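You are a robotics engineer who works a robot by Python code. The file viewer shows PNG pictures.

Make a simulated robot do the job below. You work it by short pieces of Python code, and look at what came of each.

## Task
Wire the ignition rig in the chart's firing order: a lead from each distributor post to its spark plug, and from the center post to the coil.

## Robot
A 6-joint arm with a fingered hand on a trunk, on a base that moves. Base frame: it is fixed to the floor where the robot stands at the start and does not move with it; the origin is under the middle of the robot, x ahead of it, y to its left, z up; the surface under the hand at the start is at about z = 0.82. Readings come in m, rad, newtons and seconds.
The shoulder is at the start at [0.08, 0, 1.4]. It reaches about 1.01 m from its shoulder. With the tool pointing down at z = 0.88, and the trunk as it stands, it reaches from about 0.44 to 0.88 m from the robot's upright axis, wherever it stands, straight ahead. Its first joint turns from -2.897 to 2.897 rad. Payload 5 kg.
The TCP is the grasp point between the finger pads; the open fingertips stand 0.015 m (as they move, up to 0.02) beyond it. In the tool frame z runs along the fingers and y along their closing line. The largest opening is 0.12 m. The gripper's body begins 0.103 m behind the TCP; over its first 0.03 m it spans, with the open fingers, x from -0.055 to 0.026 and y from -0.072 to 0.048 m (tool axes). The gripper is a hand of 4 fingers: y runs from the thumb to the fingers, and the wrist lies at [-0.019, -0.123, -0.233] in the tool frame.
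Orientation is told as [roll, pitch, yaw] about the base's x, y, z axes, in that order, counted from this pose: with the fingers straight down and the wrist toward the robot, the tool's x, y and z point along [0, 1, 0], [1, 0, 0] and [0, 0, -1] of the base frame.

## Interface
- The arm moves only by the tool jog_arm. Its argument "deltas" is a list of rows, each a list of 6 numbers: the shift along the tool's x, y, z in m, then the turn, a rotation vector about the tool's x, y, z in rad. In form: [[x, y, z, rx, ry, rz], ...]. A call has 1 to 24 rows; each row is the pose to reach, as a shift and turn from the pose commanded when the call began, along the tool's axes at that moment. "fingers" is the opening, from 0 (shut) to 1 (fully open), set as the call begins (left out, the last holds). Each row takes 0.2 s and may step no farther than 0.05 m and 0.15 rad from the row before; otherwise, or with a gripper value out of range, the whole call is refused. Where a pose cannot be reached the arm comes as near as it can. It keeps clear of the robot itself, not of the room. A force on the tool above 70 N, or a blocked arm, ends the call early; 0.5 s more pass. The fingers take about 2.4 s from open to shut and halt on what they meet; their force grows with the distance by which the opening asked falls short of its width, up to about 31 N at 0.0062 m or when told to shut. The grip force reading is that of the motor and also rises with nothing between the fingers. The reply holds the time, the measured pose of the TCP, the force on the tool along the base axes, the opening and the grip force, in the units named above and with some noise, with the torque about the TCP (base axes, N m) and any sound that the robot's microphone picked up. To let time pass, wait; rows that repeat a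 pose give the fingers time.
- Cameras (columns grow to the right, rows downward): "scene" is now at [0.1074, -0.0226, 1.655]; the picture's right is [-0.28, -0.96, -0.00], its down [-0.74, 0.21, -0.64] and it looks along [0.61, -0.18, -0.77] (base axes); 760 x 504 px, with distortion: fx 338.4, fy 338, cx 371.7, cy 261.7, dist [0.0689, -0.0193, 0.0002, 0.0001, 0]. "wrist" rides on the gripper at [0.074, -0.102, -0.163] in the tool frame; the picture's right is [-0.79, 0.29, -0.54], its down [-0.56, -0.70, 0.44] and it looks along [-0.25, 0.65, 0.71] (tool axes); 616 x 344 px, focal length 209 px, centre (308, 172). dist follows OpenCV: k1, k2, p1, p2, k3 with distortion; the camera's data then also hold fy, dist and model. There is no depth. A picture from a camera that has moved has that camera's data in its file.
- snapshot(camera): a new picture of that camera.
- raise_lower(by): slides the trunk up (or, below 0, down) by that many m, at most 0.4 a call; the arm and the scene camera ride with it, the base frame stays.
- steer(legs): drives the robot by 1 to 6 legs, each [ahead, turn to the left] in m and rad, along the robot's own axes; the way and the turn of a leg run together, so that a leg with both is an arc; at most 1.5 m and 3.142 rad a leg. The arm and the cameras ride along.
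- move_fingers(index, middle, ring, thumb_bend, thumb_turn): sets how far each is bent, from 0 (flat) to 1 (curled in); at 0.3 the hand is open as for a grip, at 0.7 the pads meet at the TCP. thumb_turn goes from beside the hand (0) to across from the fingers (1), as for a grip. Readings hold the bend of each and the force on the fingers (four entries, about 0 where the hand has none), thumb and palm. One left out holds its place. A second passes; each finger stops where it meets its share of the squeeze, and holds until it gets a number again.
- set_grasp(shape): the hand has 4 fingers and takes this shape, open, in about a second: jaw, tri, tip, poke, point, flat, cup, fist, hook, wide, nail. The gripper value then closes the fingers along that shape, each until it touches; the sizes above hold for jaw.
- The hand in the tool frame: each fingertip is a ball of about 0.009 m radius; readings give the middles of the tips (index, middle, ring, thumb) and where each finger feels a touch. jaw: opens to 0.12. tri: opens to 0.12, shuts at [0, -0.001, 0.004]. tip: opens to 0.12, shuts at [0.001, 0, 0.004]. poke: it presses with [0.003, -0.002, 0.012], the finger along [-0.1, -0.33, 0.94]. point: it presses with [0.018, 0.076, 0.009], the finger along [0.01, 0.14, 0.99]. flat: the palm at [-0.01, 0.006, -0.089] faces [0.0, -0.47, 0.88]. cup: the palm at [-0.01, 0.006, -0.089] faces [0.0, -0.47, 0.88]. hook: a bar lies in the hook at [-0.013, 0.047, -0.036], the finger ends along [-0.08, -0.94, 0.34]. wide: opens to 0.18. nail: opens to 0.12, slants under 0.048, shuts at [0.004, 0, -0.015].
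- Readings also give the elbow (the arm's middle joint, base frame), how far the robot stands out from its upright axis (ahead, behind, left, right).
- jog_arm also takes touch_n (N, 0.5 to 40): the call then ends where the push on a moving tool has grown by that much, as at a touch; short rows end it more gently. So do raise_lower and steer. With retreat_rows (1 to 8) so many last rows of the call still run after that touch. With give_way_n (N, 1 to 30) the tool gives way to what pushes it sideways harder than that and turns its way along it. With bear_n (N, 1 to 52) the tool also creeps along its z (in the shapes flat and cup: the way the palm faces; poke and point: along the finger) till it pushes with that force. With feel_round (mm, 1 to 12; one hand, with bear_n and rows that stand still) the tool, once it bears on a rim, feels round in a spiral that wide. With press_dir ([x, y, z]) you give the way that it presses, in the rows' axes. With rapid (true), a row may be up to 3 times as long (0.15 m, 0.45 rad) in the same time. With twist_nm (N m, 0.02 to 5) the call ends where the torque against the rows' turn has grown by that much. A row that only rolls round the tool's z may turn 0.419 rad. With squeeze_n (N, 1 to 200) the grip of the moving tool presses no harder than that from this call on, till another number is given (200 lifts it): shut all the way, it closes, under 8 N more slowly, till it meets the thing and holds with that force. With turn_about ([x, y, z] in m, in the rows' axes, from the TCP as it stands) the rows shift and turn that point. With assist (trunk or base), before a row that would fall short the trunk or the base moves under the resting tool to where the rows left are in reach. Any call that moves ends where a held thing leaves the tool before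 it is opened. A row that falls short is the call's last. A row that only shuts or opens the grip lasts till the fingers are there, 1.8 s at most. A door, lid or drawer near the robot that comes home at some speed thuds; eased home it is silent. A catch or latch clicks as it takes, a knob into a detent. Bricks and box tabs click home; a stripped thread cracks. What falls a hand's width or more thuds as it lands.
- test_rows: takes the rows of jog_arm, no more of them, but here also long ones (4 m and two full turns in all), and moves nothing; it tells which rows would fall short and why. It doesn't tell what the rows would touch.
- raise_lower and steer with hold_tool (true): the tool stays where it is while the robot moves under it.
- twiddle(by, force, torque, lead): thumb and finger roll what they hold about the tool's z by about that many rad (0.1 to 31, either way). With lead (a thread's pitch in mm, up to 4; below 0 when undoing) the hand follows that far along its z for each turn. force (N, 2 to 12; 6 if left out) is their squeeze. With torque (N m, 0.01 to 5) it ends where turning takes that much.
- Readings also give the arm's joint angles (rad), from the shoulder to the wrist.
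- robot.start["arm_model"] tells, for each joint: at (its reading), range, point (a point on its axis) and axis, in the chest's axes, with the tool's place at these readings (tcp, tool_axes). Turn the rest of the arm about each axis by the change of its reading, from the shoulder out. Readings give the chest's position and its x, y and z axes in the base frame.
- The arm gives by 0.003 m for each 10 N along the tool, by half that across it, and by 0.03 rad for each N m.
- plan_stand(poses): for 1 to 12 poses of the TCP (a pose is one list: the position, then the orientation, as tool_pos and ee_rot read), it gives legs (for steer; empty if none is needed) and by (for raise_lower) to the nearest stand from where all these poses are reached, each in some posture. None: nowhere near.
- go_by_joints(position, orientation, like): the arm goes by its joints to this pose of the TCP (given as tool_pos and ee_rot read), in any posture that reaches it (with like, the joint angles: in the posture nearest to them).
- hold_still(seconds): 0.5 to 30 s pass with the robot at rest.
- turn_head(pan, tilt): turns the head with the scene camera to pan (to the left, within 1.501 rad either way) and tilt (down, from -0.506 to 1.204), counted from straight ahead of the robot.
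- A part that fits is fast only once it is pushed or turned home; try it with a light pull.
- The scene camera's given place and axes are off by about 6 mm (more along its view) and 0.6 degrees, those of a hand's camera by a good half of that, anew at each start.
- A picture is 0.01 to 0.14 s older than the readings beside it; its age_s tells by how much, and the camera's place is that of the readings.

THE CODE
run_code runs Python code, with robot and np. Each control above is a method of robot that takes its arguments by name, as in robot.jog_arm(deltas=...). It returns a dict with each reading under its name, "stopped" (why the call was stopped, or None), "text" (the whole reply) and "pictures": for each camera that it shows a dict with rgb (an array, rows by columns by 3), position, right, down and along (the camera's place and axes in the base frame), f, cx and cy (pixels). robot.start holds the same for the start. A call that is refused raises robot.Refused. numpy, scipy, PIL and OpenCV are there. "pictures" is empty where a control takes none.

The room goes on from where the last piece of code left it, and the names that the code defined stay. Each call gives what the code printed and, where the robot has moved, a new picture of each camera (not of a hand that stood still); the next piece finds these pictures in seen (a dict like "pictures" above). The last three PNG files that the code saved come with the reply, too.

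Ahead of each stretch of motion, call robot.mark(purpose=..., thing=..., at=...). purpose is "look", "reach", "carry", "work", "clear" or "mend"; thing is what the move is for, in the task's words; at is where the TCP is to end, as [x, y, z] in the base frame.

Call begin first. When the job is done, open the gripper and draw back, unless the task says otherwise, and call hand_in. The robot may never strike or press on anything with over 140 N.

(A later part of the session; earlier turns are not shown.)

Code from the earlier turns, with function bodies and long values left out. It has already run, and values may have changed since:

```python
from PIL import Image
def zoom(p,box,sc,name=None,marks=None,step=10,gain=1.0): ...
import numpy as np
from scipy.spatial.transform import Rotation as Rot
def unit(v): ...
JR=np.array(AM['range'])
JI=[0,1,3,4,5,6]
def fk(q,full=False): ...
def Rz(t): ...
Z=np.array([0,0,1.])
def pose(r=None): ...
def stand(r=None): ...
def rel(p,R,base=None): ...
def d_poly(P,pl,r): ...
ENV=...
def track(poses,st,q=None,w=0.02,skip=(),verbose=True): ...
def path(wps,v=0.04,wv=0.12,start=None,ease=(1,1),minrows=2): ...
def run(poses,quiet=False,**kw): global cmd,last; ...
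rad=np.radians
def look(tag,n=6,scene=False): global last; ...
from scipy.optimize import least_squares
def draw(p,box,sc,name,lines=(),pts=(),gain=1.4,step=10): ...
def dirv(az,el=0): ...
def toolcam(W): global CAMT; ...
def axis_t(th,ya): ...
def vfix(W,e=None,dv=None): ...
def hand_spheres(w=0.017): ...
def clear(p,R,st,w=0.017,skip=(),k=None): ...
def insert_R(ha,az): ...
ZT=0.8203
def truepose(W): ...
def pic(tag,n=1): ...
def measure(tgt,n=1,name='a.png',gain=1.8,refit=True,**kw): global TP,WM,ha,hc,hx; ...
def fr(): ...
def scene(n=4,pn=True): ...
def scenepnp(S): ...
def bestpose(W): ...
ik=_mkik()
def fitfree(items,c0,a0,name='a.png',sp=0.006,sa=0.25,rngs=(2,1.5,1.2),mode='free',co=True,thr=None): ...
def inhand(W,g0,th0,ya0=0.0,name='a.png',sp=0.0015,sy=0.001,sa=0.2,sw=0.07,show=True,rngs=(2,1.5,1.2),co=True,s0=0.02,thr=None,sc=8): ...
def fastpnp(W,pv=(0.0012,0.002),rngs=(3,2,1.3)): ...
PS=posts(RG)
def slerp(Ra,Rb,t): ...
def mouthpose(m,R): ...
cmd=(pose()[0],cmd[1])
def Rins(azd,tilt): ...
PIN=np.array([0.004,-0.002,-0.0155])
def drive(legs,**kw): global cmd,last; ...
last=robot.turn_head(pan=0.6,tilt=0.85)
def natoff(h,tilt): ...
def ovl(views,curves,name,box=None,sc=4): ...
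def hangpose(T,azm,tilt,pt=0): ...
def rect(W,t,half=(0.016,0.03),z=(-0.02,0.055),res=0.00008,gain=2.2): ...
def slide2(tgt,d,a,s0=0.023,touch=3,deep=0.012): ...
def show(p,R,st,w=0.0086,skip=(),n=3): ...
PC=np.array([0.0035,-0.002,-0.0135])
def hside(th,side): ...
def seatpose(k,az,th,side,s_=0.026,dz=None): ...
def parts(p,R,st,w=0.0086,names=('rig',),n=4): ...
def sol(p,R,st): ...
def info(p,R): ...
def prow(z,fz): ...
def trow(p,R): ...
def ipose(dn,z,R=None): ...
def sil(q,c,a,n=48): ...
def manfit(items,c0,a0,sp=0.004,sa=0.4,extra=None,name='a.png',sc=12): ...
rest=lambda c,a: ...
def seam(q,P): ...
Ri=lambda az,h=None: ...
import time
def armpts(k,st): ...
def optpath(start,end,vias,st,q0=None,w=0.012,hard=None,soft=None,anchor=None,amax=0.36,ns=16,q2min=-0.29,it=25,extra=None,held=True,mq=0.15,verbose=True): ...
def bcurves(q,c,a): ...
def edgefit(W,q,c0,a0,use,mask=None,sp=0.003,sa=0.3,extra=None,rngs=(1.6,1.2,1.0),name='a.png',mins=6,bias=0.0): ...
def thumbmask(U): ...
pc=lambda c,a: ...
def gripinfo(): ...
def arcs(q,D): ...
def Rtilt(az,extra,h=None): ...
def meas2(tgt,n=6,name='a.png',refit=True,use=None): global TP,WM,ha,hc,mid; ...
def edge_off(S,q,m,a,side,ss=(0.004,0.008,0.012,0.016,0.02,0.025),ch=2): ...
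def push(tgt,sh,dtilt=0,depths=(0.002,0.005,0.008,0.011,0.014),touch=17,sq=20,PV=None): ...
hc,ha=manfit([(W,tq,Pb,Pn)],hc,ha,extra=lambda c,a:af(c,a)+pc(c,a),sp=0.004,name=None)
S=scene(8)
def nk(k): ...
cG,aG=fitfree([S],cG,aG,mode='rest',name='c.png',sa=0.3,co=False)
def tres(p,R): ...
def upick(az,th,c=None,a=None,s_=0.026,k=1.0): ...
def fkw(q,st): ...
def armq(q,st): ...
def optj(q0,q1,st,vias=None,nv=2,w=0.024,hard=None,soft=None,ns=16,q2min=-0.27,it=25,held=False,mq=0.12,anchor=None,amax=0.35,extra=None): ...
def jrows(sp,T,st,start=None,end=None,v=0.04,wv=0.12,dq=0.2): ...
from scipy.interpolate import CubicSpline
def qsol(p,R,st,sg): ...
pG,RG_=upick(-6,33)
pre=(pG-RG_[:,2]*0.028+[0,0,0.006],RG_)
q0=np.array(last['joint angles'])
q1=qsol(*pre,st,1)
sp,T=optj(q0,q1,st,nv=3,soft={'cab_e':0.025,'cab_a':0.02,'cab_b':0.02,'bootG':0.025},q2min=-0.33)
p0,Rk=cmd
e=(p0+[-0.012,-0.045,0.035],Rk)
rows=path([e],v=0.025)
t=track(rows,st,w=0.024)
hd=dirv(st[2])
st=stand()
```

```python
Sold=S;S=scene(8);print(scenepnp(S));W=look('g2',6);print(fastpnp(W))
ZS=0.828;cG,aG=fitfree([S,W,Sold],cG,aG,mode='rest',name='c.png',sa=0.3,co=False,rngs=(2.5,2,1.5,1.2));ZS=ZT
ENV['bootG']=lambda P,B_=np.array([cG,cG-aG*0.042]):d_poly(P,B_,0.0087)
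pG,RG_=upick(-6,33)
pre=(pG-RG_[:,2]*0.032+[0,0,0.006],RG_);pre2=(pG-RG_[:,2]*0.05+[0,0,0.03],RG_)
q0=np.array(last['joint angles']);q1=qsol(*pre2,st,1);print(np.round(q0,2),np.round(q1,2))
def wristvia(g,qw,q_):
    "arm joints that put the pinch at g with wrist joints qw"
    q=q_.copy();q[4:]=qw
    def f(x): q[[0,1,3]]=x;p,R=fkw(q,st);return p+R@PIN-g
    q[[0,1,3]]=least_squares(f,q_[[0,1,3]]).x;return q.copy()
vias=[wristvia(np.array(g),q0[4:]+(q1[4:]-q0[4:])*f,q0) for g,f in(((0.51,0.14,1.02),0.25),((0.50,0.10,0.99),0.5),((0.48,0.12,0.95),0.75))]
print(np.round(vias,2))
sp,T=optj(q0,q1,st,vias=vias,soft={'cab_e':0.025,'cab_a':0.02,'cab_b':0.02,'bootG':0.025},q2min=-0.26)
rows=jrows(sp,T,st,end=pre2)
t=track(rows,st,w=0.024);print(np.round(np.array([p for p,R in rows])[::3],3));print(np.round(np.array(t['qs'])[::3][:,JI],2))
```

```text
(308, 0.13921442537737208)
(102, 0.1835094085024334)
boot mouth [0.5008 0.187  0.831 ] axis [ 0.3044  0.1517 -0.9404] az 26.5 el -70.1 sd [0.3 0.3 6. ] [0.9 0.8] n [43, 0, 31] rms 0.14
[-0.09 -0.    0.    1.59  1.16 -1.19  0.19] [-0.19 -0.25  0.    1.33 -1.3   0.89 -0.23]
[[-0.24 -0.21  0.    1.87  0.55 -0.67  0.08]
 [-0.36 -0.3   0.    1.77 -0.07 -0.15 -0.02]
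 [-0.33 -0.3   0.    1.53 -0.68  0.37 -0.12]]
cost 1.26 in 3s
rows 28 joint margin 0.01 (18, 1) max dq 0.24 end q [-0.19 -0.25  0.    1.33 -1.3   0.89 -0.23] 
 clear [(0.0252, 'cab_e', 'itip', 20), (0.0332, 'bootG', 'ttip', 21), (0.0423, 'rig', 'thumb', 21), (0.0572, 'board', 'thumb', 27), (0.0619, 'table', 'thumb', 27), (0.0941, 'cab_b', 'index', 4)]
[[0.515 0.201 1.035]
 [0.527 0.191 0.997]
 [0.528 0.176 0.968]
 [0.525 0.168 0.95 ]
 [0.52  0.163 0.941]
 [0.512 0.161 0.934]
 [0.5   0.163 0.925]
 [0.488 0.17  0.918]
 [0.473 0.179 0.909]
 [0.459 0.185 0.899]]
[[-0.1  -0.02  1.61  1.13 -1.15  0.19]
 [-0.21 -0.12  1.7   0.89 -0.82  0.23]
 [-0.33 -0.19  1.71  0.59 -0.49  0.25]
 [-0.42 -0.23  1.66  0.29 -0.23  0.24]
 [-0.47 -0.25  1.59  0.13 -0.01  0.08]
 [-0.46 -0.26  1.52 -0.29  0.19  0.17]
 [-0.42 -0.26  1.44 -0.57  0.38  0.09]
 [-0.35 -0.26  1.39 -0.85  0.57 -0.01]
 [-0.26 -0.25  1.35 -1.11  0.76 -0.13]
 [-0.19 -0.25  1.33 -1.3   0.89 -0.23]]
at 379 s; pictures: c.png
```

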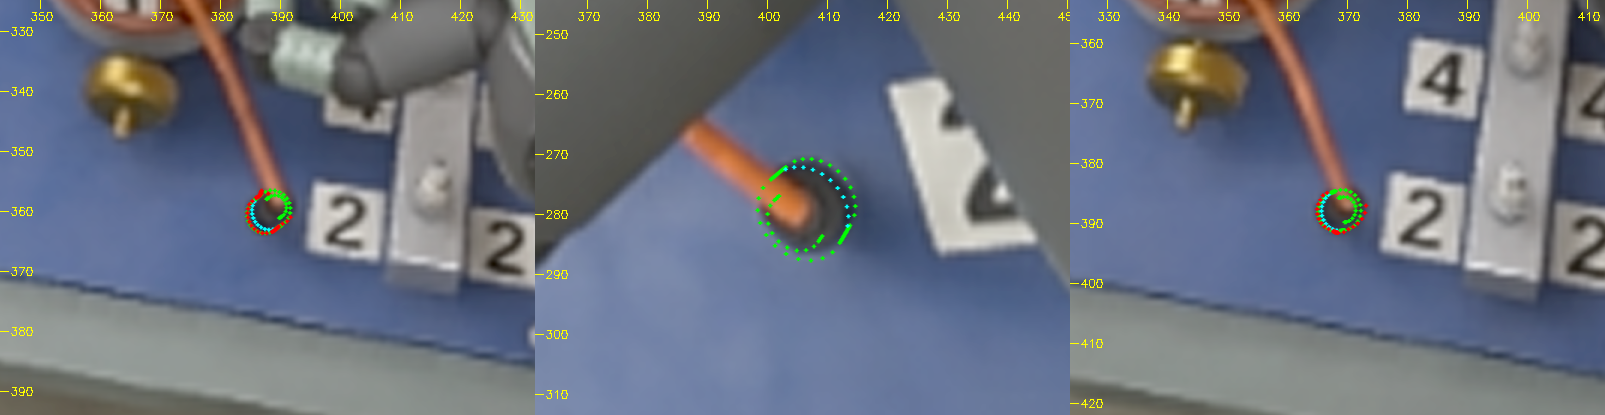

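```python
rows2=rows[:-1]+[(pre2[0]*0.6+pre[0]*0.4,RG_),(pre2[0]*0.2+pre[0]*0.8,RG_),pre]
tx=robot.test_rows(deltas=[rel(p,R,cmd) for p,R in rows2[len(rows2)%2-1+2*(len(rows2)%2==0)::2]])['text'];print(tx[:200])
if tx.startswith('every'):
    r=run(rows2,fingers=0.2);print(last['joint angles'])
    W=pic('preG',4);TP,n=bestpose(W);print(n,'true-cmd',(TP[0]-cmd[0])*1000)
    ZS=0.828;cG,aG=fitfree([W,S],cG,aG,mode='rest',name='a.png',sa=0.3,co=False,rngs=(3,2,1.5,1.2));ZS=ZT
```

```text
every row is in reach
fingertips at the last pose, as now bent (base frame): [[0.465, 0.207, 0.873], [0.429, 0.18, 0.894], [0.425, 0.171, 0.916], [0.46, 0.165, 0.867]]
t 385.9 stop None pos [0.4811 0.1828 0.868 ] err [ 4.9 -2.  -2.1] [0.    0.001 0.001] F [0.3, -1.0, 0.8] w 0.0242 gf 0.0
   {"joints allow a turn about the tool's z of": [0.873, -1.222]}
[-0.208, -0.148, 0.0, 1.134, -1.216, 0.913, -0.347]
195 true-cmd [ 3.2912  0.0055 -1.6866]
boot mouth [0.5001 0.1881 0.8306] axis [ 0.2214  0.2022 -0.954 ] az 42.4 el -72.6 sd [0.2 0.1 6. ] [0.4 1. ] n [42, 41] rms 0.20
at 386 s; pictures: scene, wrist, a.png
```

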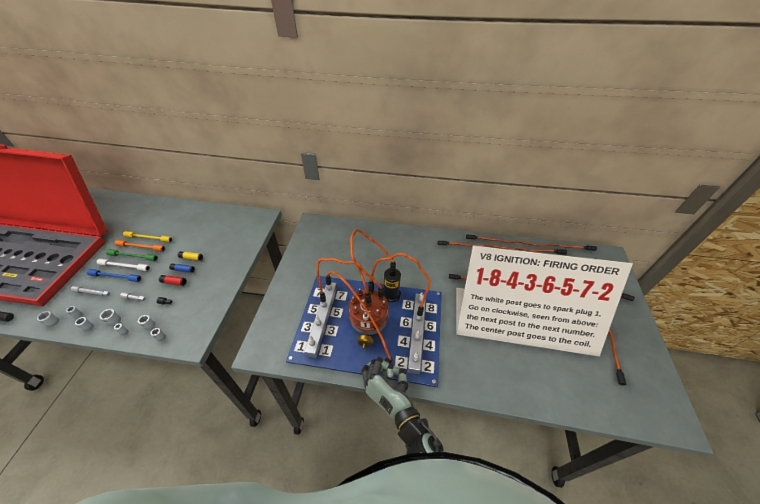

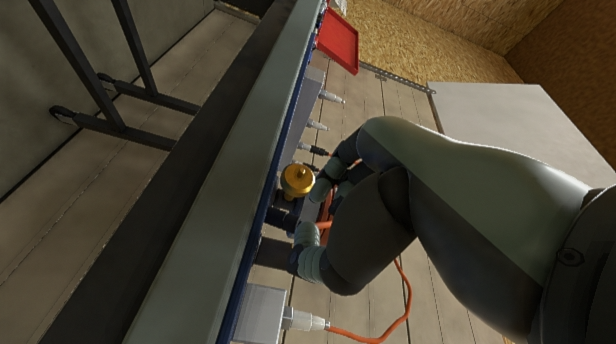

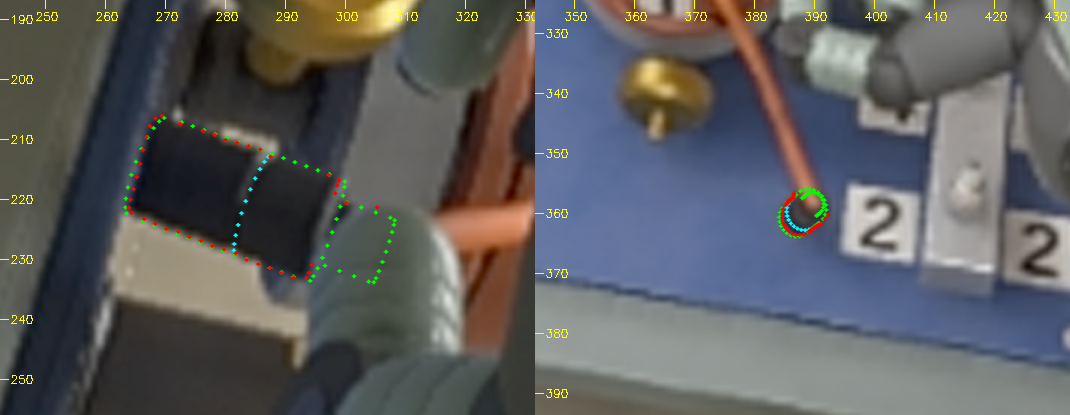

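```python
pG,RG_=upick(-6,30);off=np.array([0.002,0.0005,-0.001])
print(parts(pG,RG_,st,0.024,names=('rig','board','table'),n=3))
zt=RG_[:,2]
rows=[(pG-off-zt*x+[0,0,z],slerp(cmd[1],RG_,f)) for x,z,f in((0.026,0.003,0.5),(0.019,0.001,1),(0.012,0,1),(0.006,0,1),(0.002,0,1),(0,0,1))]
r=run(rows,touch_n=3)
W=pic('preG2',4);TP,n=bestpose(W);print(n,'true-cmd',(TP[0]-cmd[0])*1000)
ct=TP[1].T@(cG-TP[0]);at=TP[1].T@aG;ft=np.array(last['fingertips']);print('boot s=26 pt in tool',(ct-at*0.026)*1000,at,ft[[0,3]]*1000)
H=sil(vfix(W),cG,aG);draw(W,(270,180,345,245),13,'a.png',lines=[(np.r_[h[:,0],h[:1,0]],(0,255,0)) for h in H],gain=2.2);None
```

```text
[('rig:thumb', 3), ('rig:index', 5), ('board:thumb', 10)]
t 387.8 stop None pos [0.5101 0.1836 0.8545] err [ 3.7  0.3 -1.5] [ 0.002 -0.003 -0.004] F [0.1, -0.6, 0.6] w 0.0242 gf 0.0
   {"joints allow a turn about the tool's z of": [0.524, -1.396]}
115 true-cmd [ 3.8091  1.9248 -1.0616]
boot s=26 pt in tool [  3.6052  -3.6109 -15.2161] [0.8673 0.0051 0.4978] [[  3.9  21.2 -15. ]
 [  3.1 -21.9 -17.5]]
at 388 s; pictures: scene, wrist, a.png
```

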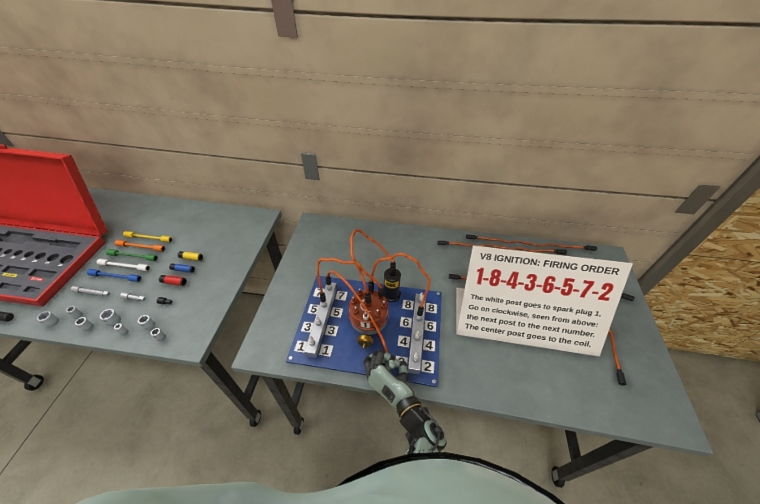

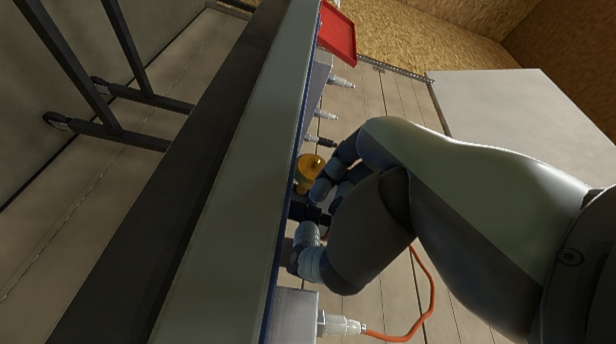

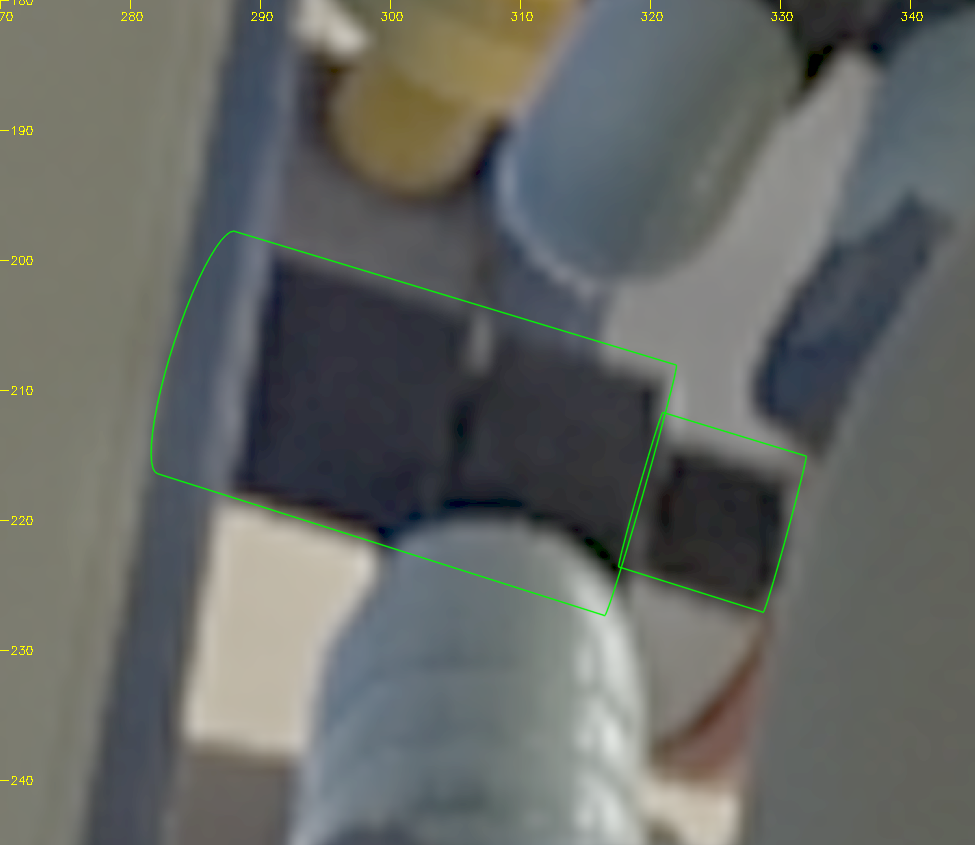

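```python
p0,Rk=cmd
r=run([(p0+Rk[:,2]*0.0008-Rk[:,1]*0.0012,Rk)]*6,fingers=0,squeeze_n=12);fr()
W=pic('gripG',4)
hx=np.array([0.009,-0.002,-0.012,rad(30),0]);ha=axis_t(hx[3],0);hc=hx[:3]+ha*0.02
H=sil(toolcam(W),hc,ha);draw(W,(270,180,345,245),13,'a.png',lines=[(np.r_[h[:,0],h[:1,0]],(0,255,0)) for h in H],gain=2.2)
R6=Rins(27,28);endP=mouthpose(PS['P6']+[0,0,0.010],R6)
w1=(cmd[0]+[-0.001,0,0.025],cmd[1])
vs=optpath(w1,endP,[((0.50,0.175,0.95),slerp(cmd[1],R6,0.3)),((0.555,0.185,1.025),slerp(cmd[1],R6,0.75))],st,w=0.009,hard={'rig':0.015,'table':0.02,'board':0.02,'chart':0.03},soft={'cab_c':0.02,'cab_a':0.02,'cab_b':0.02},q2min=-0.24)
rows=[(cmd[0]+[0,0,0.005],cmd[1])]+path([w1]+vs+[endP],v=0.026,wv=0.1,start=(cmd[0]+[0,0,0.005],cmd[1]))
t=track(rows,st,w=0.009,skip=('cab_e','bootG'))
```

```text
t 389.8 stop None pos [0.5095 0.1838 0.8533] err [ 2.5  1.6 -2.2] [ 0.002 -0.003 -0.004] F [0.5, -0.8, 0.2] w 0.0118 gf 12.3
   {'mean force': [0.0, 0.3, 0.15], 'touch': [[0.0045, 0.0071, -0.0159], None, None, [0.004, -0.0101, -0.0179]], "joints allow a turn about the tool's z of": [0.524, -1.396]}
  fingers [9.3, 0.0, 0.0, 0.1, 9.3, 0.0] [0.0045, 0.0135, -0.0151] [0.0035, -0.0168, -0.0172] [[0.0045, 0.0071, -0.0159], None, None, [0.004, -0.0101, -0.0179]]
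cost 0.41 in 6s [[0.528, 0.183, 0.931], [0.561, 0.19, 0.995]]
rows 13 joint margin 0.16 (2, 1) max dq 0.12 end q [-0.25  0.3   0.    1.28 -1.96  1.39  0.39] 
 clear [(0.0082, 'rig', 'thumb', 0), (0.0172, 'board', 'thumb', 0), (0.0175, 'cab_a', 'index', 12), (0.0239, 'table', 'thumb', 0), (0.0257, 'cab_c', 'itip', 12), (0.0519, 'cab_b', 'itip', 12)]
at 390 s; pictures: scene, wrist, a.png
```

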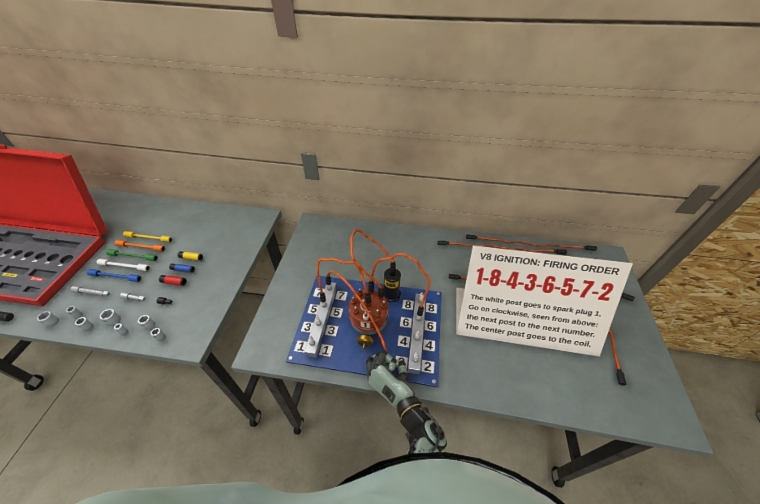

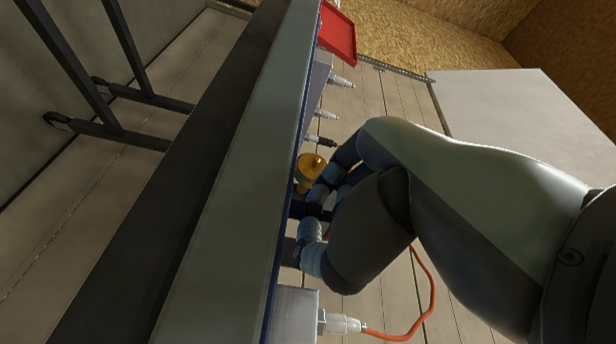

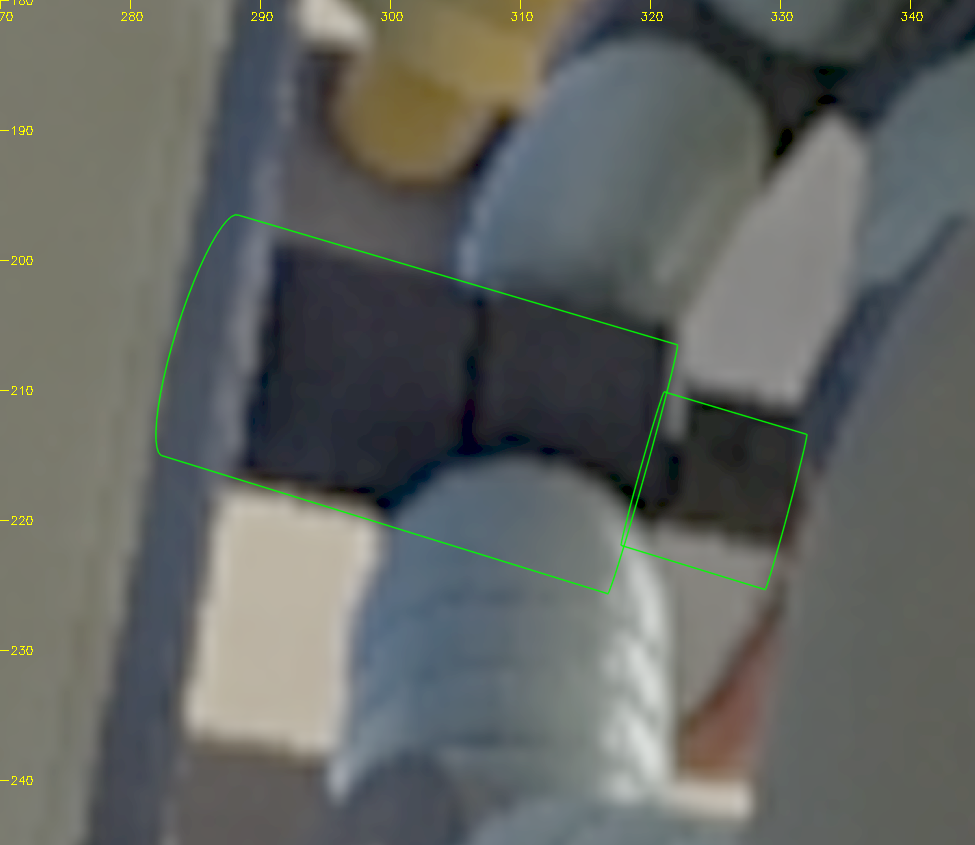

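```python
robot.mark(purpose="carry",thing="plug 7's lead to its distributor post",at=list(map(float,endP[0])))
r=run(rows,squeeze_n=16);fr()
W=pic('x',1);hc,ha,hx=inhand(W,hx[:3],rad(32),rad(-5),name=None,sa=0.3,sw=0.15)
d,a=measure('P6',4)
Image.fromarray(rect(WM,PS['P6'])).save('c.png')
S=scene(6);scenepnp(S);zoom(S,(300,215,450,385),6,'b.png',gain=1.5);None
```

```text
t 392.8 stop None pos [0.6266 0.2256 1.0135] err [ 4.2  0.2 -1.8] [-0.002 -0.001 -0.005] F [-0.7, -0.1, 0.4] w 0.0099 gf 16.5
   {'touch': [[0.0041, 0.0069, -0.0146], None, None, [0.004, -0.0097, -0.0161]], "joints allow a turn about the tool's z of": [2.094, -1.222]}
  fingers [13.4, 0.0, 0.0, 0.1, 13.6, 0.0] [0.0045, 0.0135, -0.0151] [0.0034, -0.0167, -0.0174] [[0.0041, 0.0069, -0.0146], None, None, [0.004, -0.0097, -0.0161]]
inhand pt [  8.7  -1.8 -12.5] th 36.9 yaw -1.3 sd [0.3  0.51 0.75] [2.2 1.5] mouth [24.7 -2.2 -0.5] n 31 0 rms 0.15
inhand pt [  8.8  -1.  -11.1] th 47.8 yaw 5.8 sd [0.39 0.54 0.77] [2.2 1.3] mouth [22.1  1.1  3.6] n 33 0 rms 0.40
pnp 125 0.19 true-cmd [5.9 1.3 0. ] | mouth-tip mm [10.7  7.3 11.1] axis [ 0.26  0.24 -0.93] tilt 20.8
at 393 s; pictures: scene, wrist, a.png, c.png, b.png
```

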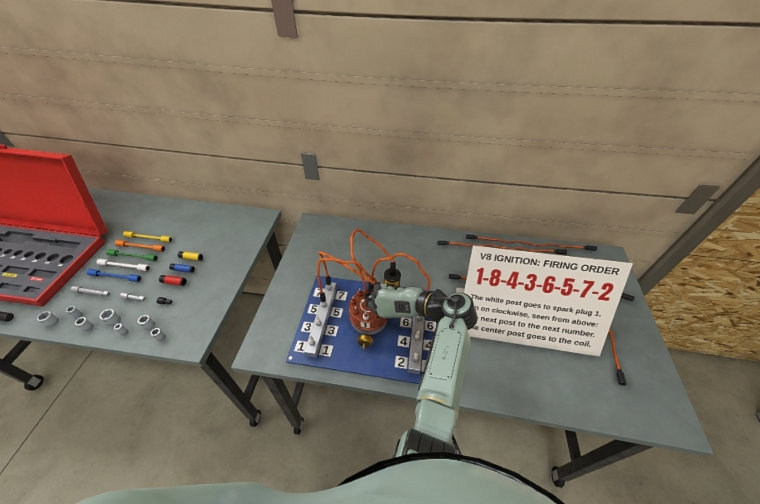

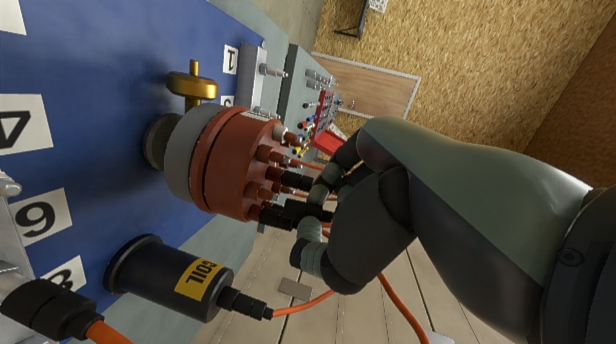

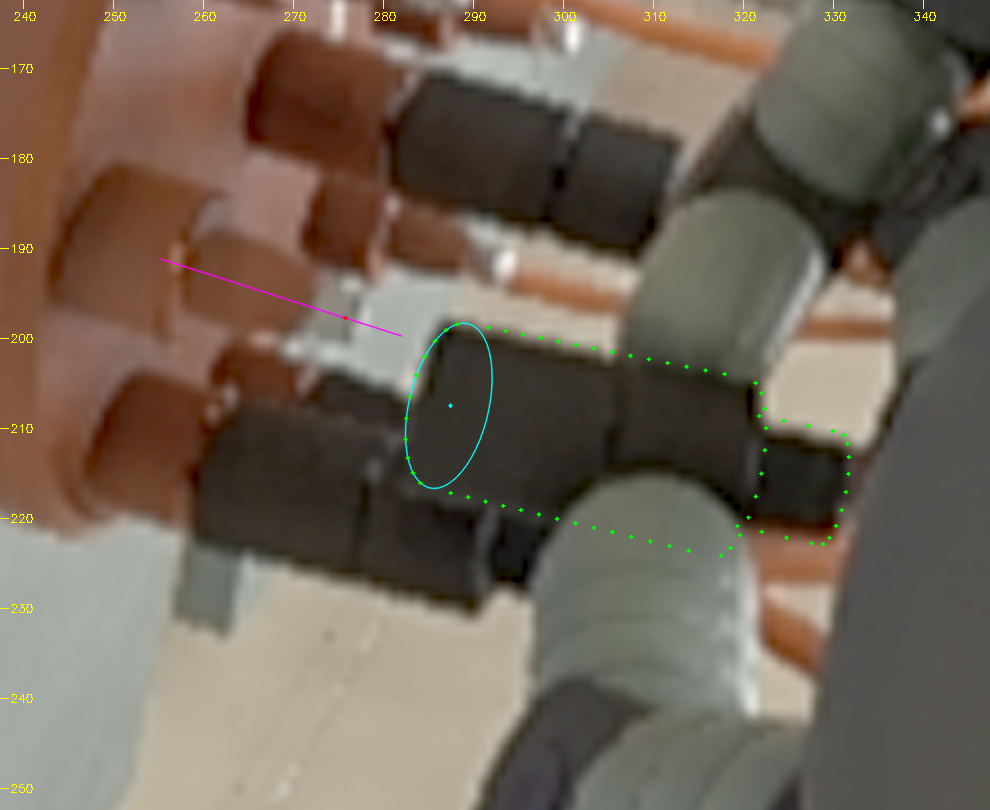

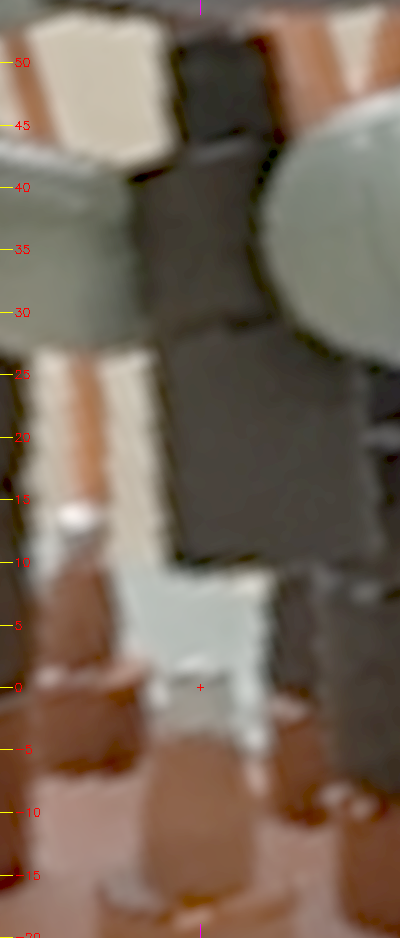

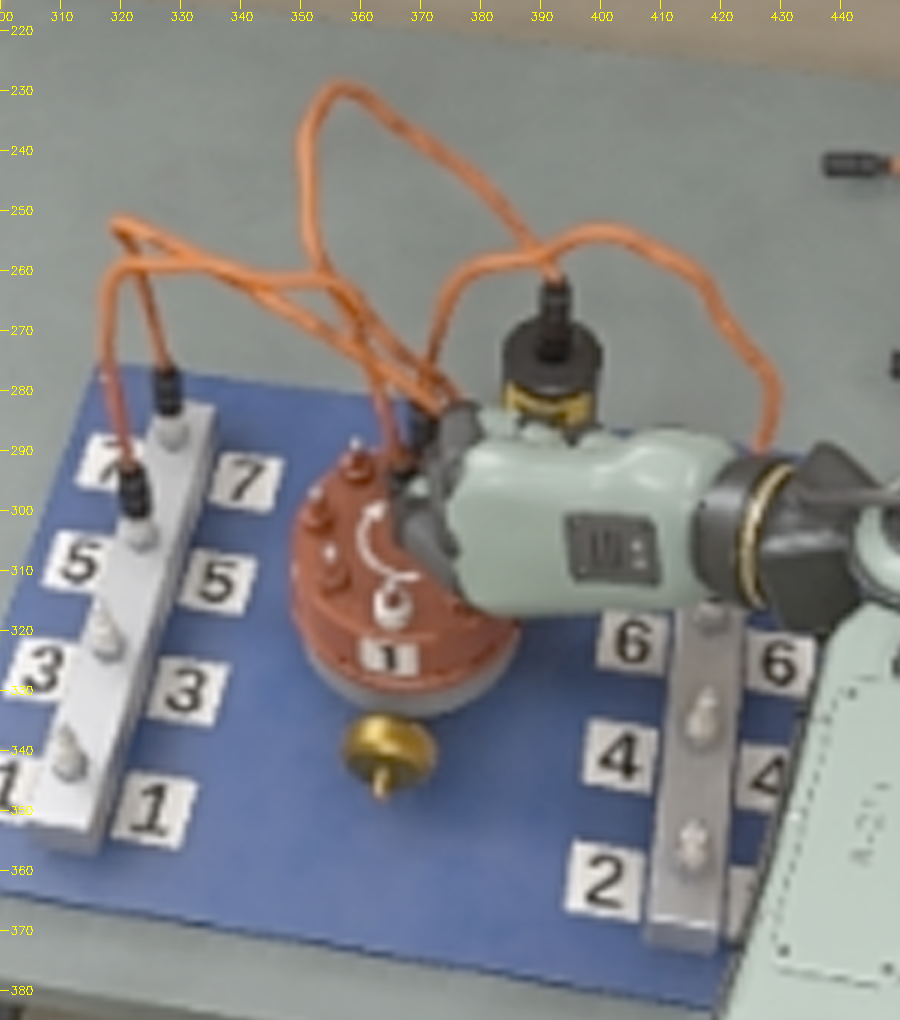

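```python
W=look('m6',10);print(fastpnp(W));tq=toolcam(W);ft=np.array(last['fingertips']);mid=(ft[0]*10.5+ft[3]*9)/19.5
zoom(W,(275,188,340,235),15,'b.png',gain=2.4)
def mk(U): return thumbmask(U)|((U[:,0]<300)&(U[:,1]>209.5))
for th0,y0 in((25,-8),(37,-1)):
    h0=axis_t(rad(th0),rad(y0));c0=np.array([0.0087,-0.0015,-0.0125])+h0*0.02
    c_,a_=edgefit(W,tq,c0,h0,('bodyL','bodyR','neckL','neckR','seam','mouth'),mask=mk,extra=lambda c,a:[((c-a*0.025)[1]-mid[1])/0.0007],rngs=(2,1.5,1.2,1.0));hc,ha=c_,a_;gripinfo()
```

```text
(125, 0.18489115175481696)
mouth [26.2 -3.2 -1.1] axis [ 0.873 -0.113  0.474] sd [0.3 0.6 0.9] [0.4 1.8] {'bodyL': (18, -0.03), 'neckL': (4, 0.39), 'neckR': (4, 0.11), 'seam': (5, -0.01), 'mouth': (7, 0.08)}
s 26.9 off [-1.2  0.3  2.3] theta 28.5 yaw -6.5
mouth [26.3 -3.2 -1.2] axis [ 0.874 -0.115  0.472] sd [0.3 0.6 0.9] [0.4 1.8] {'bodyL': (18, -0.03), 'neckL': (4, 0.42), 'neckR': (4, 0.11), 'seam': (5, -0.03), 'mouth': (7, 0.07)}
s 26.9 off [-1.2  0.3  2.3] theta 28.4 yaw -6.6
at 393 s; pictures: b.png, a.png
```

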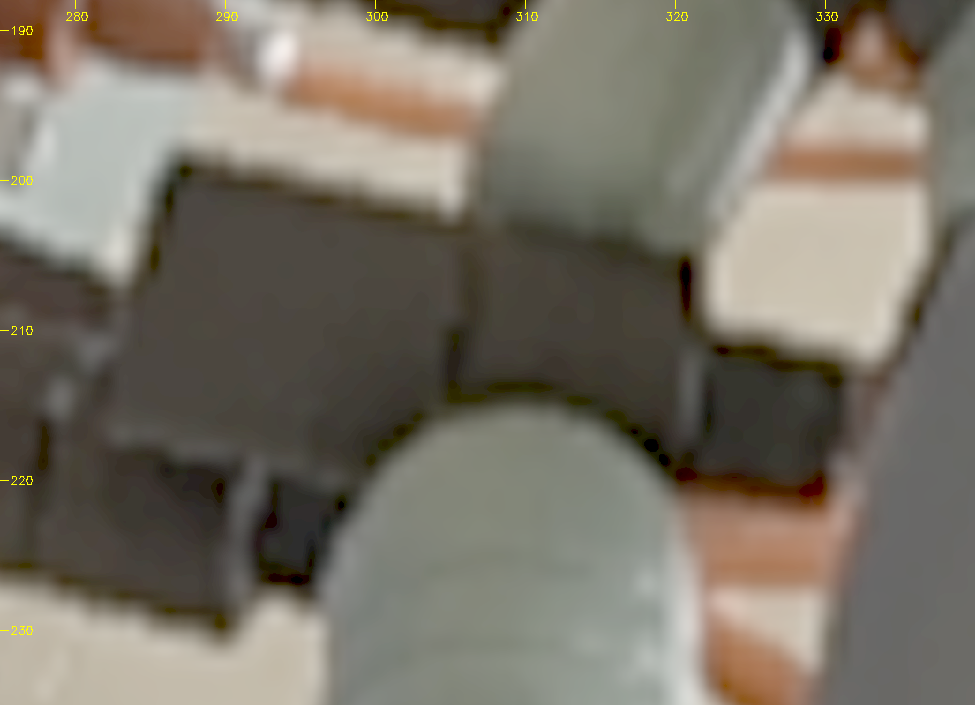

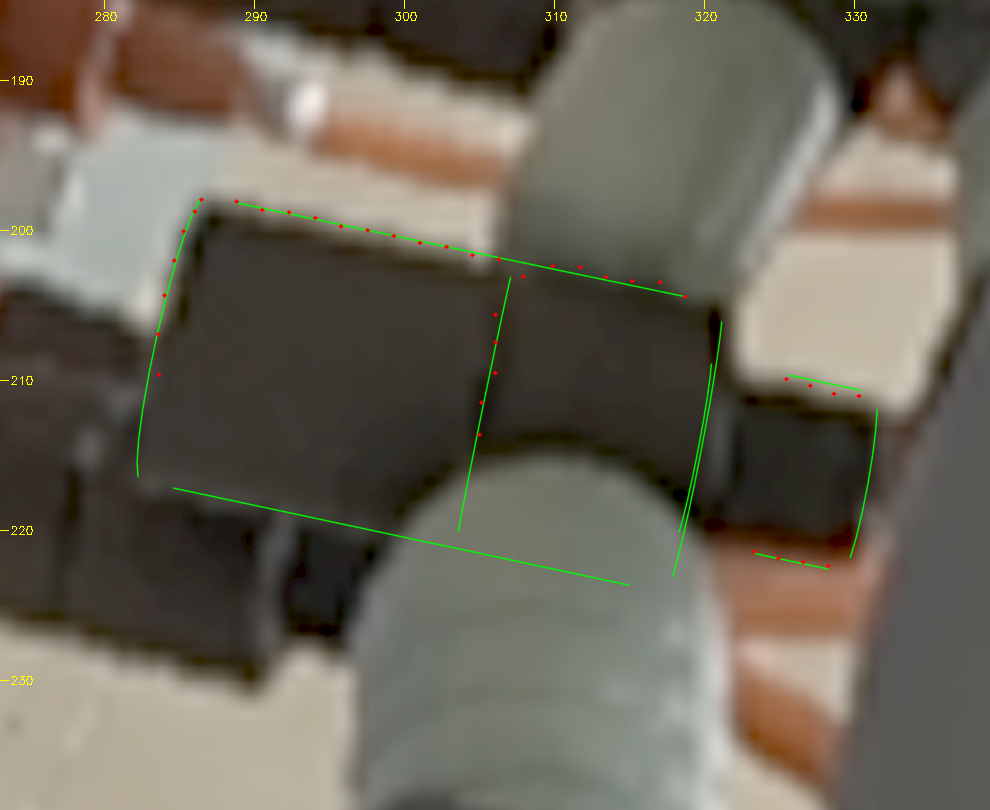

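```python
TP=truepose(W);d=TP[0]+TP[1]@hc-PS['P6'];print(d*1000,TP[1]@ha)
R6=insert_R(ha,rad(27));mc=cmd[0]+cmd[1]@hc-d
rows=[mouthpose(mc+d*(1-f)*[1,1,0]+[0,0,z],slerp(cmd[1],R6,f)) for f,z in((0.45,0.009),(0.9,0.006),(1,0.004))]
r=run(rows)
def meas3(tgt,n=6,use=('bodyL','bodyR','neckL','neckR','seam','mouth'),mask=None,refit=True,name='a.png'):
    global hc,ha,TP,WM,mid
    W=look('m3'+tgt,n);WM=W;nn=fastpnp(W);TP=truepose(W);ft=np.array(last['fingertips']);mid=(ft[0]*10.5+ft[3]*9)/19.5
    if refit: hc,ha=edgefit(W,toolcam(W),hc,ha,use,mask=mask or thumbmask,extra=lambda c,a:[((c-a*0.025)[1]-mid[1])/0.0007],rngs=(2,1.5,1.2,1.0),name=name);gripinfo()
    m=TP[0]+TP[1]@hc;a=TP[1]@ha;d=m-PS[tgt];pr,Rr=pose();los=unit((PS[tgt]-vfix(W)['position'])*[1,1,0])
    print('pnp',nn,'true-cmd',np.round((TP[0]-cmd[0])*1000,1),'true-read',np.round((TP[0]-pr)*1000,1),'| mouth-tip',np.round(d*1000,1),'lat %.1f along %.1f'%(d@np.cross(los,Z)*1000,d@los*1000),'axis',np.round(a,2),'tilt %.1f'%np.degrees(np.arccos(-a[2])))
    Image.fromarray(rect(W,PS[tgt],z=(-0.03,0.05))).save('c.png')
    return d,a
d,a=meas3('P6',mask=mk)
```

```text
[7.1398 0.7246 9.6707] [ 0.0591 -0.0964 -0.9936]
t 394.1 stop None pos [0.6215 0.222  1.0072] err [ 4.5  0.3 -2.6] [0.003 0.003 0.   ] F [-0.4, -0.3, 0.1] w 0.0106 gf 15.9
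   {'touch': [[0.004, 0.0069, -0.0154], None, None, [0.0043, -0.0098, -0.0179]], "joints allow a turn about the tool's z of": [2.094, -1.396]}
mouth [26.5 -2.7 -1.1] axis [ 0.878 -0.1    0.469] sd [0.3 0.6 1. ] [0.5 2.6] {'bodyL': (17, -0.08), 'neckL': (4, 0.39), 'neckR': (4, 0.21), 'seam': (5, -0.09), 'mouth': (6, -0.07)}
s 27.1 off [-1.2  0.4  2.4] theta 28.1 yaw -5.7
pnp (138, 0.204579370747307) true-cmd [ 5.9  1.2 -0.7] true-read [1.4 0.9 1.9] | mouth-tip [-0.3  0.2  3.1] lat -0.3 along 0.0 axis [-0.01  0.01 -1.  ] tilt 1.0
at 394 s; pictures: scene, wrist, a.png, c.png
```

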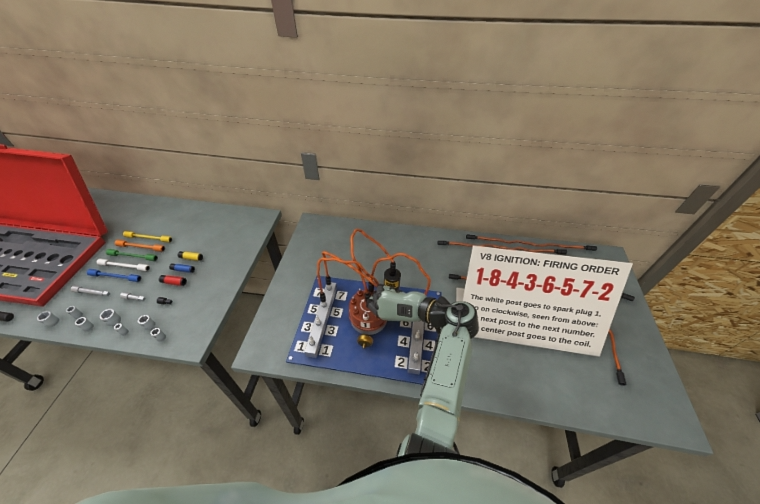

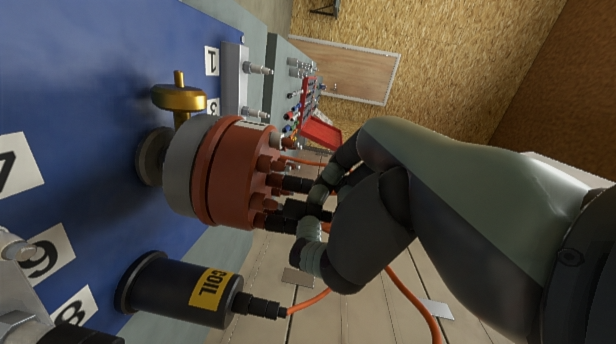

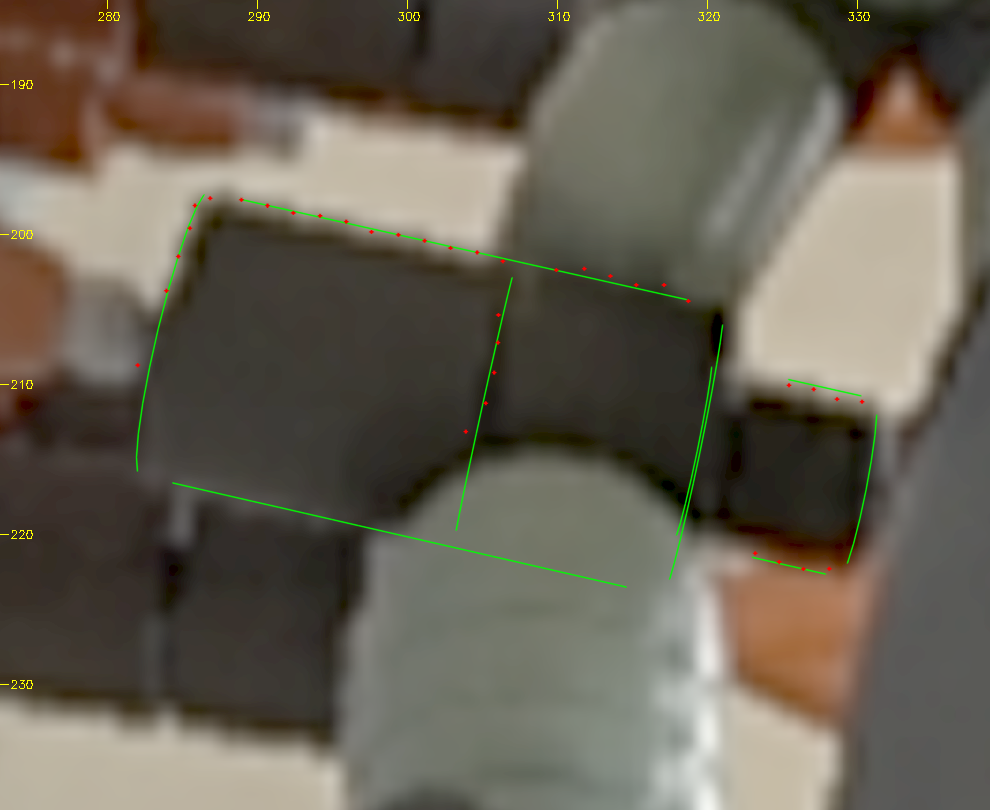

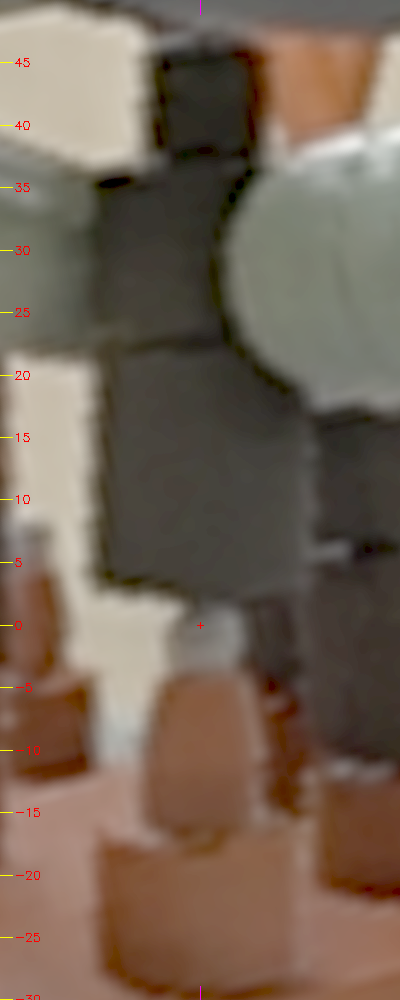

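```python
d=np.array([-0.0005,0.0,0.0031]);pb=cmd[0]-d
r=slide2('P6',d,-Z,deep=0.011)
print((cmd[0]-pb)*1000);fr()
d2,a2=meas3('P6',4,mask=mk)
```

```text
t 396.0 stop stopped in row 6: the force on the tool changed by as much as was asked; the commanded pose now lies on the row's line, as far along as the tool got pos [0.6209 0.2219 0.9967] err [0. 0. 0.] [ 0.001  0.002 -0.001] F [1.2, 1.5, -0.3] w 0.0103 gf 15.9
   {'touch': [[0.0044, 0.0068, -0.0152], None, None, [0.0044, -0.0098, -0.0168]], "joints allow a turn about the tool's z of": [2.094, -1.396], 'stopped in row 6': "the force on the tool changed by as much as was asked; the commanded pose now lies on the row's line, as far along as the tool got"}
[ 3.413   0.1897 -9.9589]
  fingers [13.8, 0.0, 0.1, 0.0, 13.1, 0.1] [0.0045, 0.0135, -0.0151] [0.0034, -0.0167, -0.0174] [[0.0044, 0.0068, -0.0152], None, None, [0.0044, -0.0098, -0.0168]]
mouth [25.2 -2.5  1.1] axis [ 0.824 -0.089  0.559] sd [0.3 0.6 1. ] [0.4 1.7] {'bodyL': (18, -0.0), 'neckL': (4, 0.65), 'neckR': (4, 0.15), 'seam': (7, -0.0), 'mouth': (6, -0.03)}
s 27.3 off [-1.3  0.4  2. ] theta 34.2 yaw -5.1
pnp (133, 0.2341968532958777) true-cmd [1.4 0.8 2.2] true-read [1.4 0.8 2.2] | mouth-tip [ 1.2  1.3 -6.9] lat 0.3 along 1.8 axis [ 0.08  0.07 -0.99] tilt 5.9
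at 396 s; pictures: scene, wrist, a.png, c.png
```

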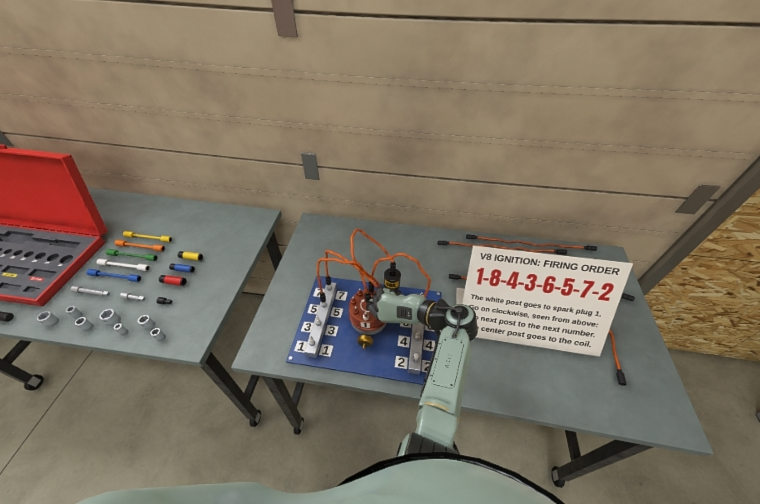

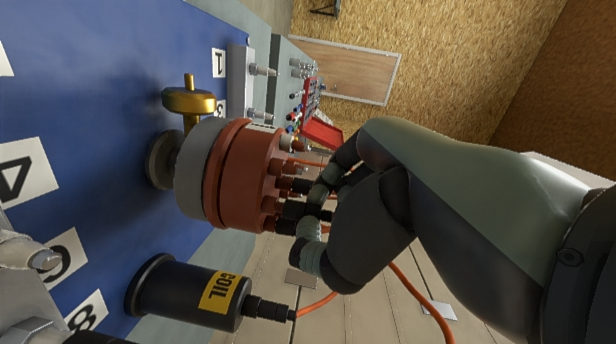

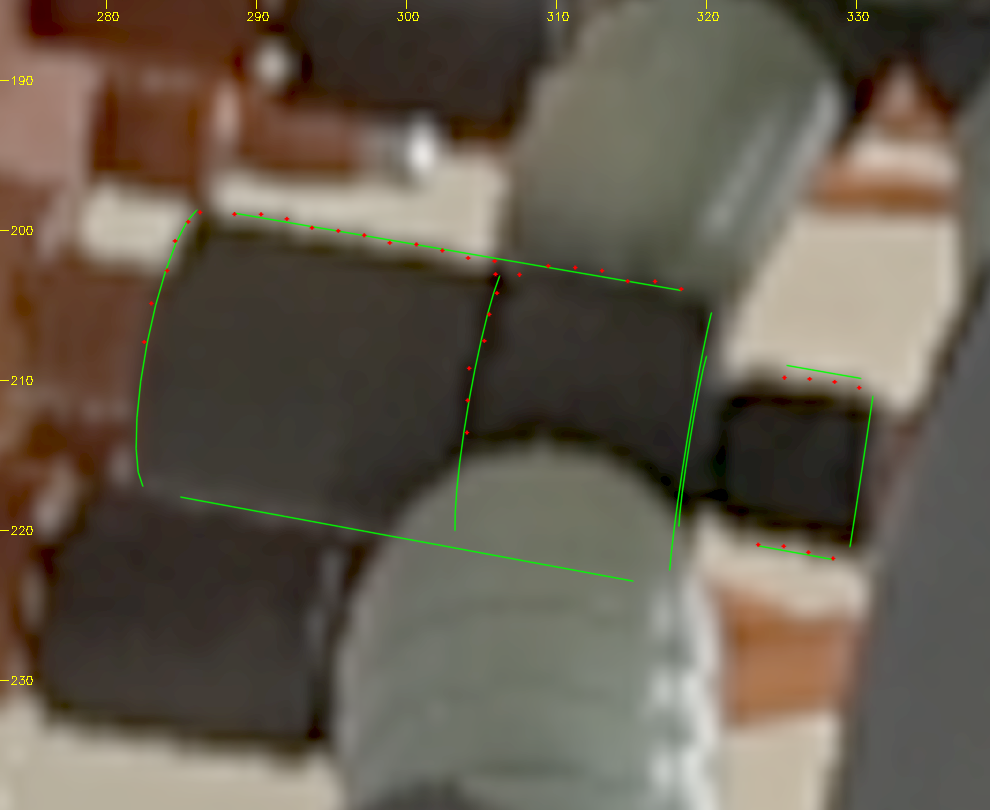

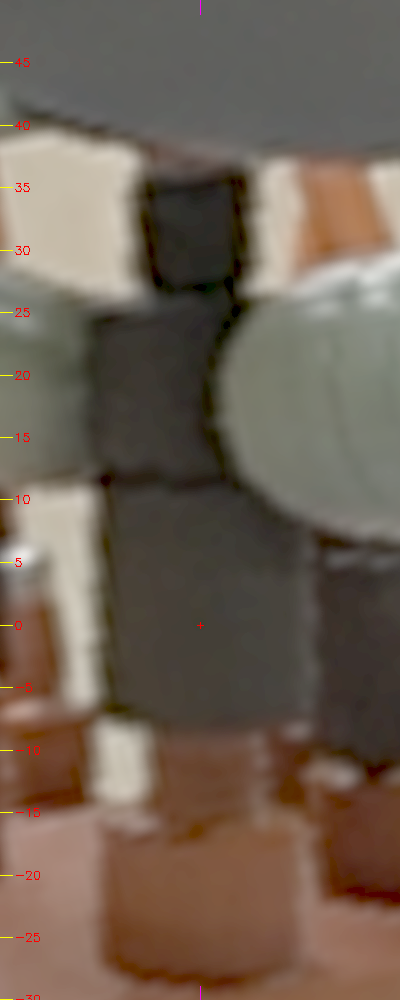

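```python
r=push('P6',[0.0006,0.0008,0],0,depths=(0.003,0.006,0.009,0.012,0.015))
d2,a2=meas3('P6',3,mask=mk)
```

```text
t 397.4 stop None pos [0.6207 0.2232 0.9882] err [-0.8  0.5  6.5] [ 0.002  0.003 -0.001] F [-0.7, 1.2, 12.2] w 0.0099 gf 20.0
   {'touch': [[0.006, 0.0074, -0.0148], None, None, [0.0034, -0.0095, -0.016]], "joints allow a turn about the tool's z of": [2.094, -1.396], 'heard': 'snap'}
  fingers [19.2, 0.1, 0.0, 0.0, 18.2, 0.1] [0.0061, 0.0126, -0.0148] [0.0006, -0.0164, -0.0166] [[0.006, 0.0074, -0.0148], None, None, [0.0034, -0.0095, -0.016]]
HEARD ['heard: snap']
mouth [27.7 -7.3 -4.5] axis [ 0.898 -0.271  0.345] sd [0.6 0.7 1. ] [0.7 3.7] {'bodyL': (18, -0.02), 'neckL': (4, 0.48), 'neckR': (4, 0.19), 'seam': (3, 0.09), 'mouth': (4, -0.01)}
s 27.3 off [-0.4  0.9  1.7] theta 21.0 yaw -15.7
pnp (131, 0.29044209491310696) true-cmd [1.  0.9 8. ] true-read [1.8 0.4 1.5] | mouth-tip [ -2.1  -4.6 -16.2] lat 1.0 along -4.9 axis [-0.05 -0.19 -0.98] tilt 11.4
at 397 s; pictures: scene, wrist, a.png, c.png
```

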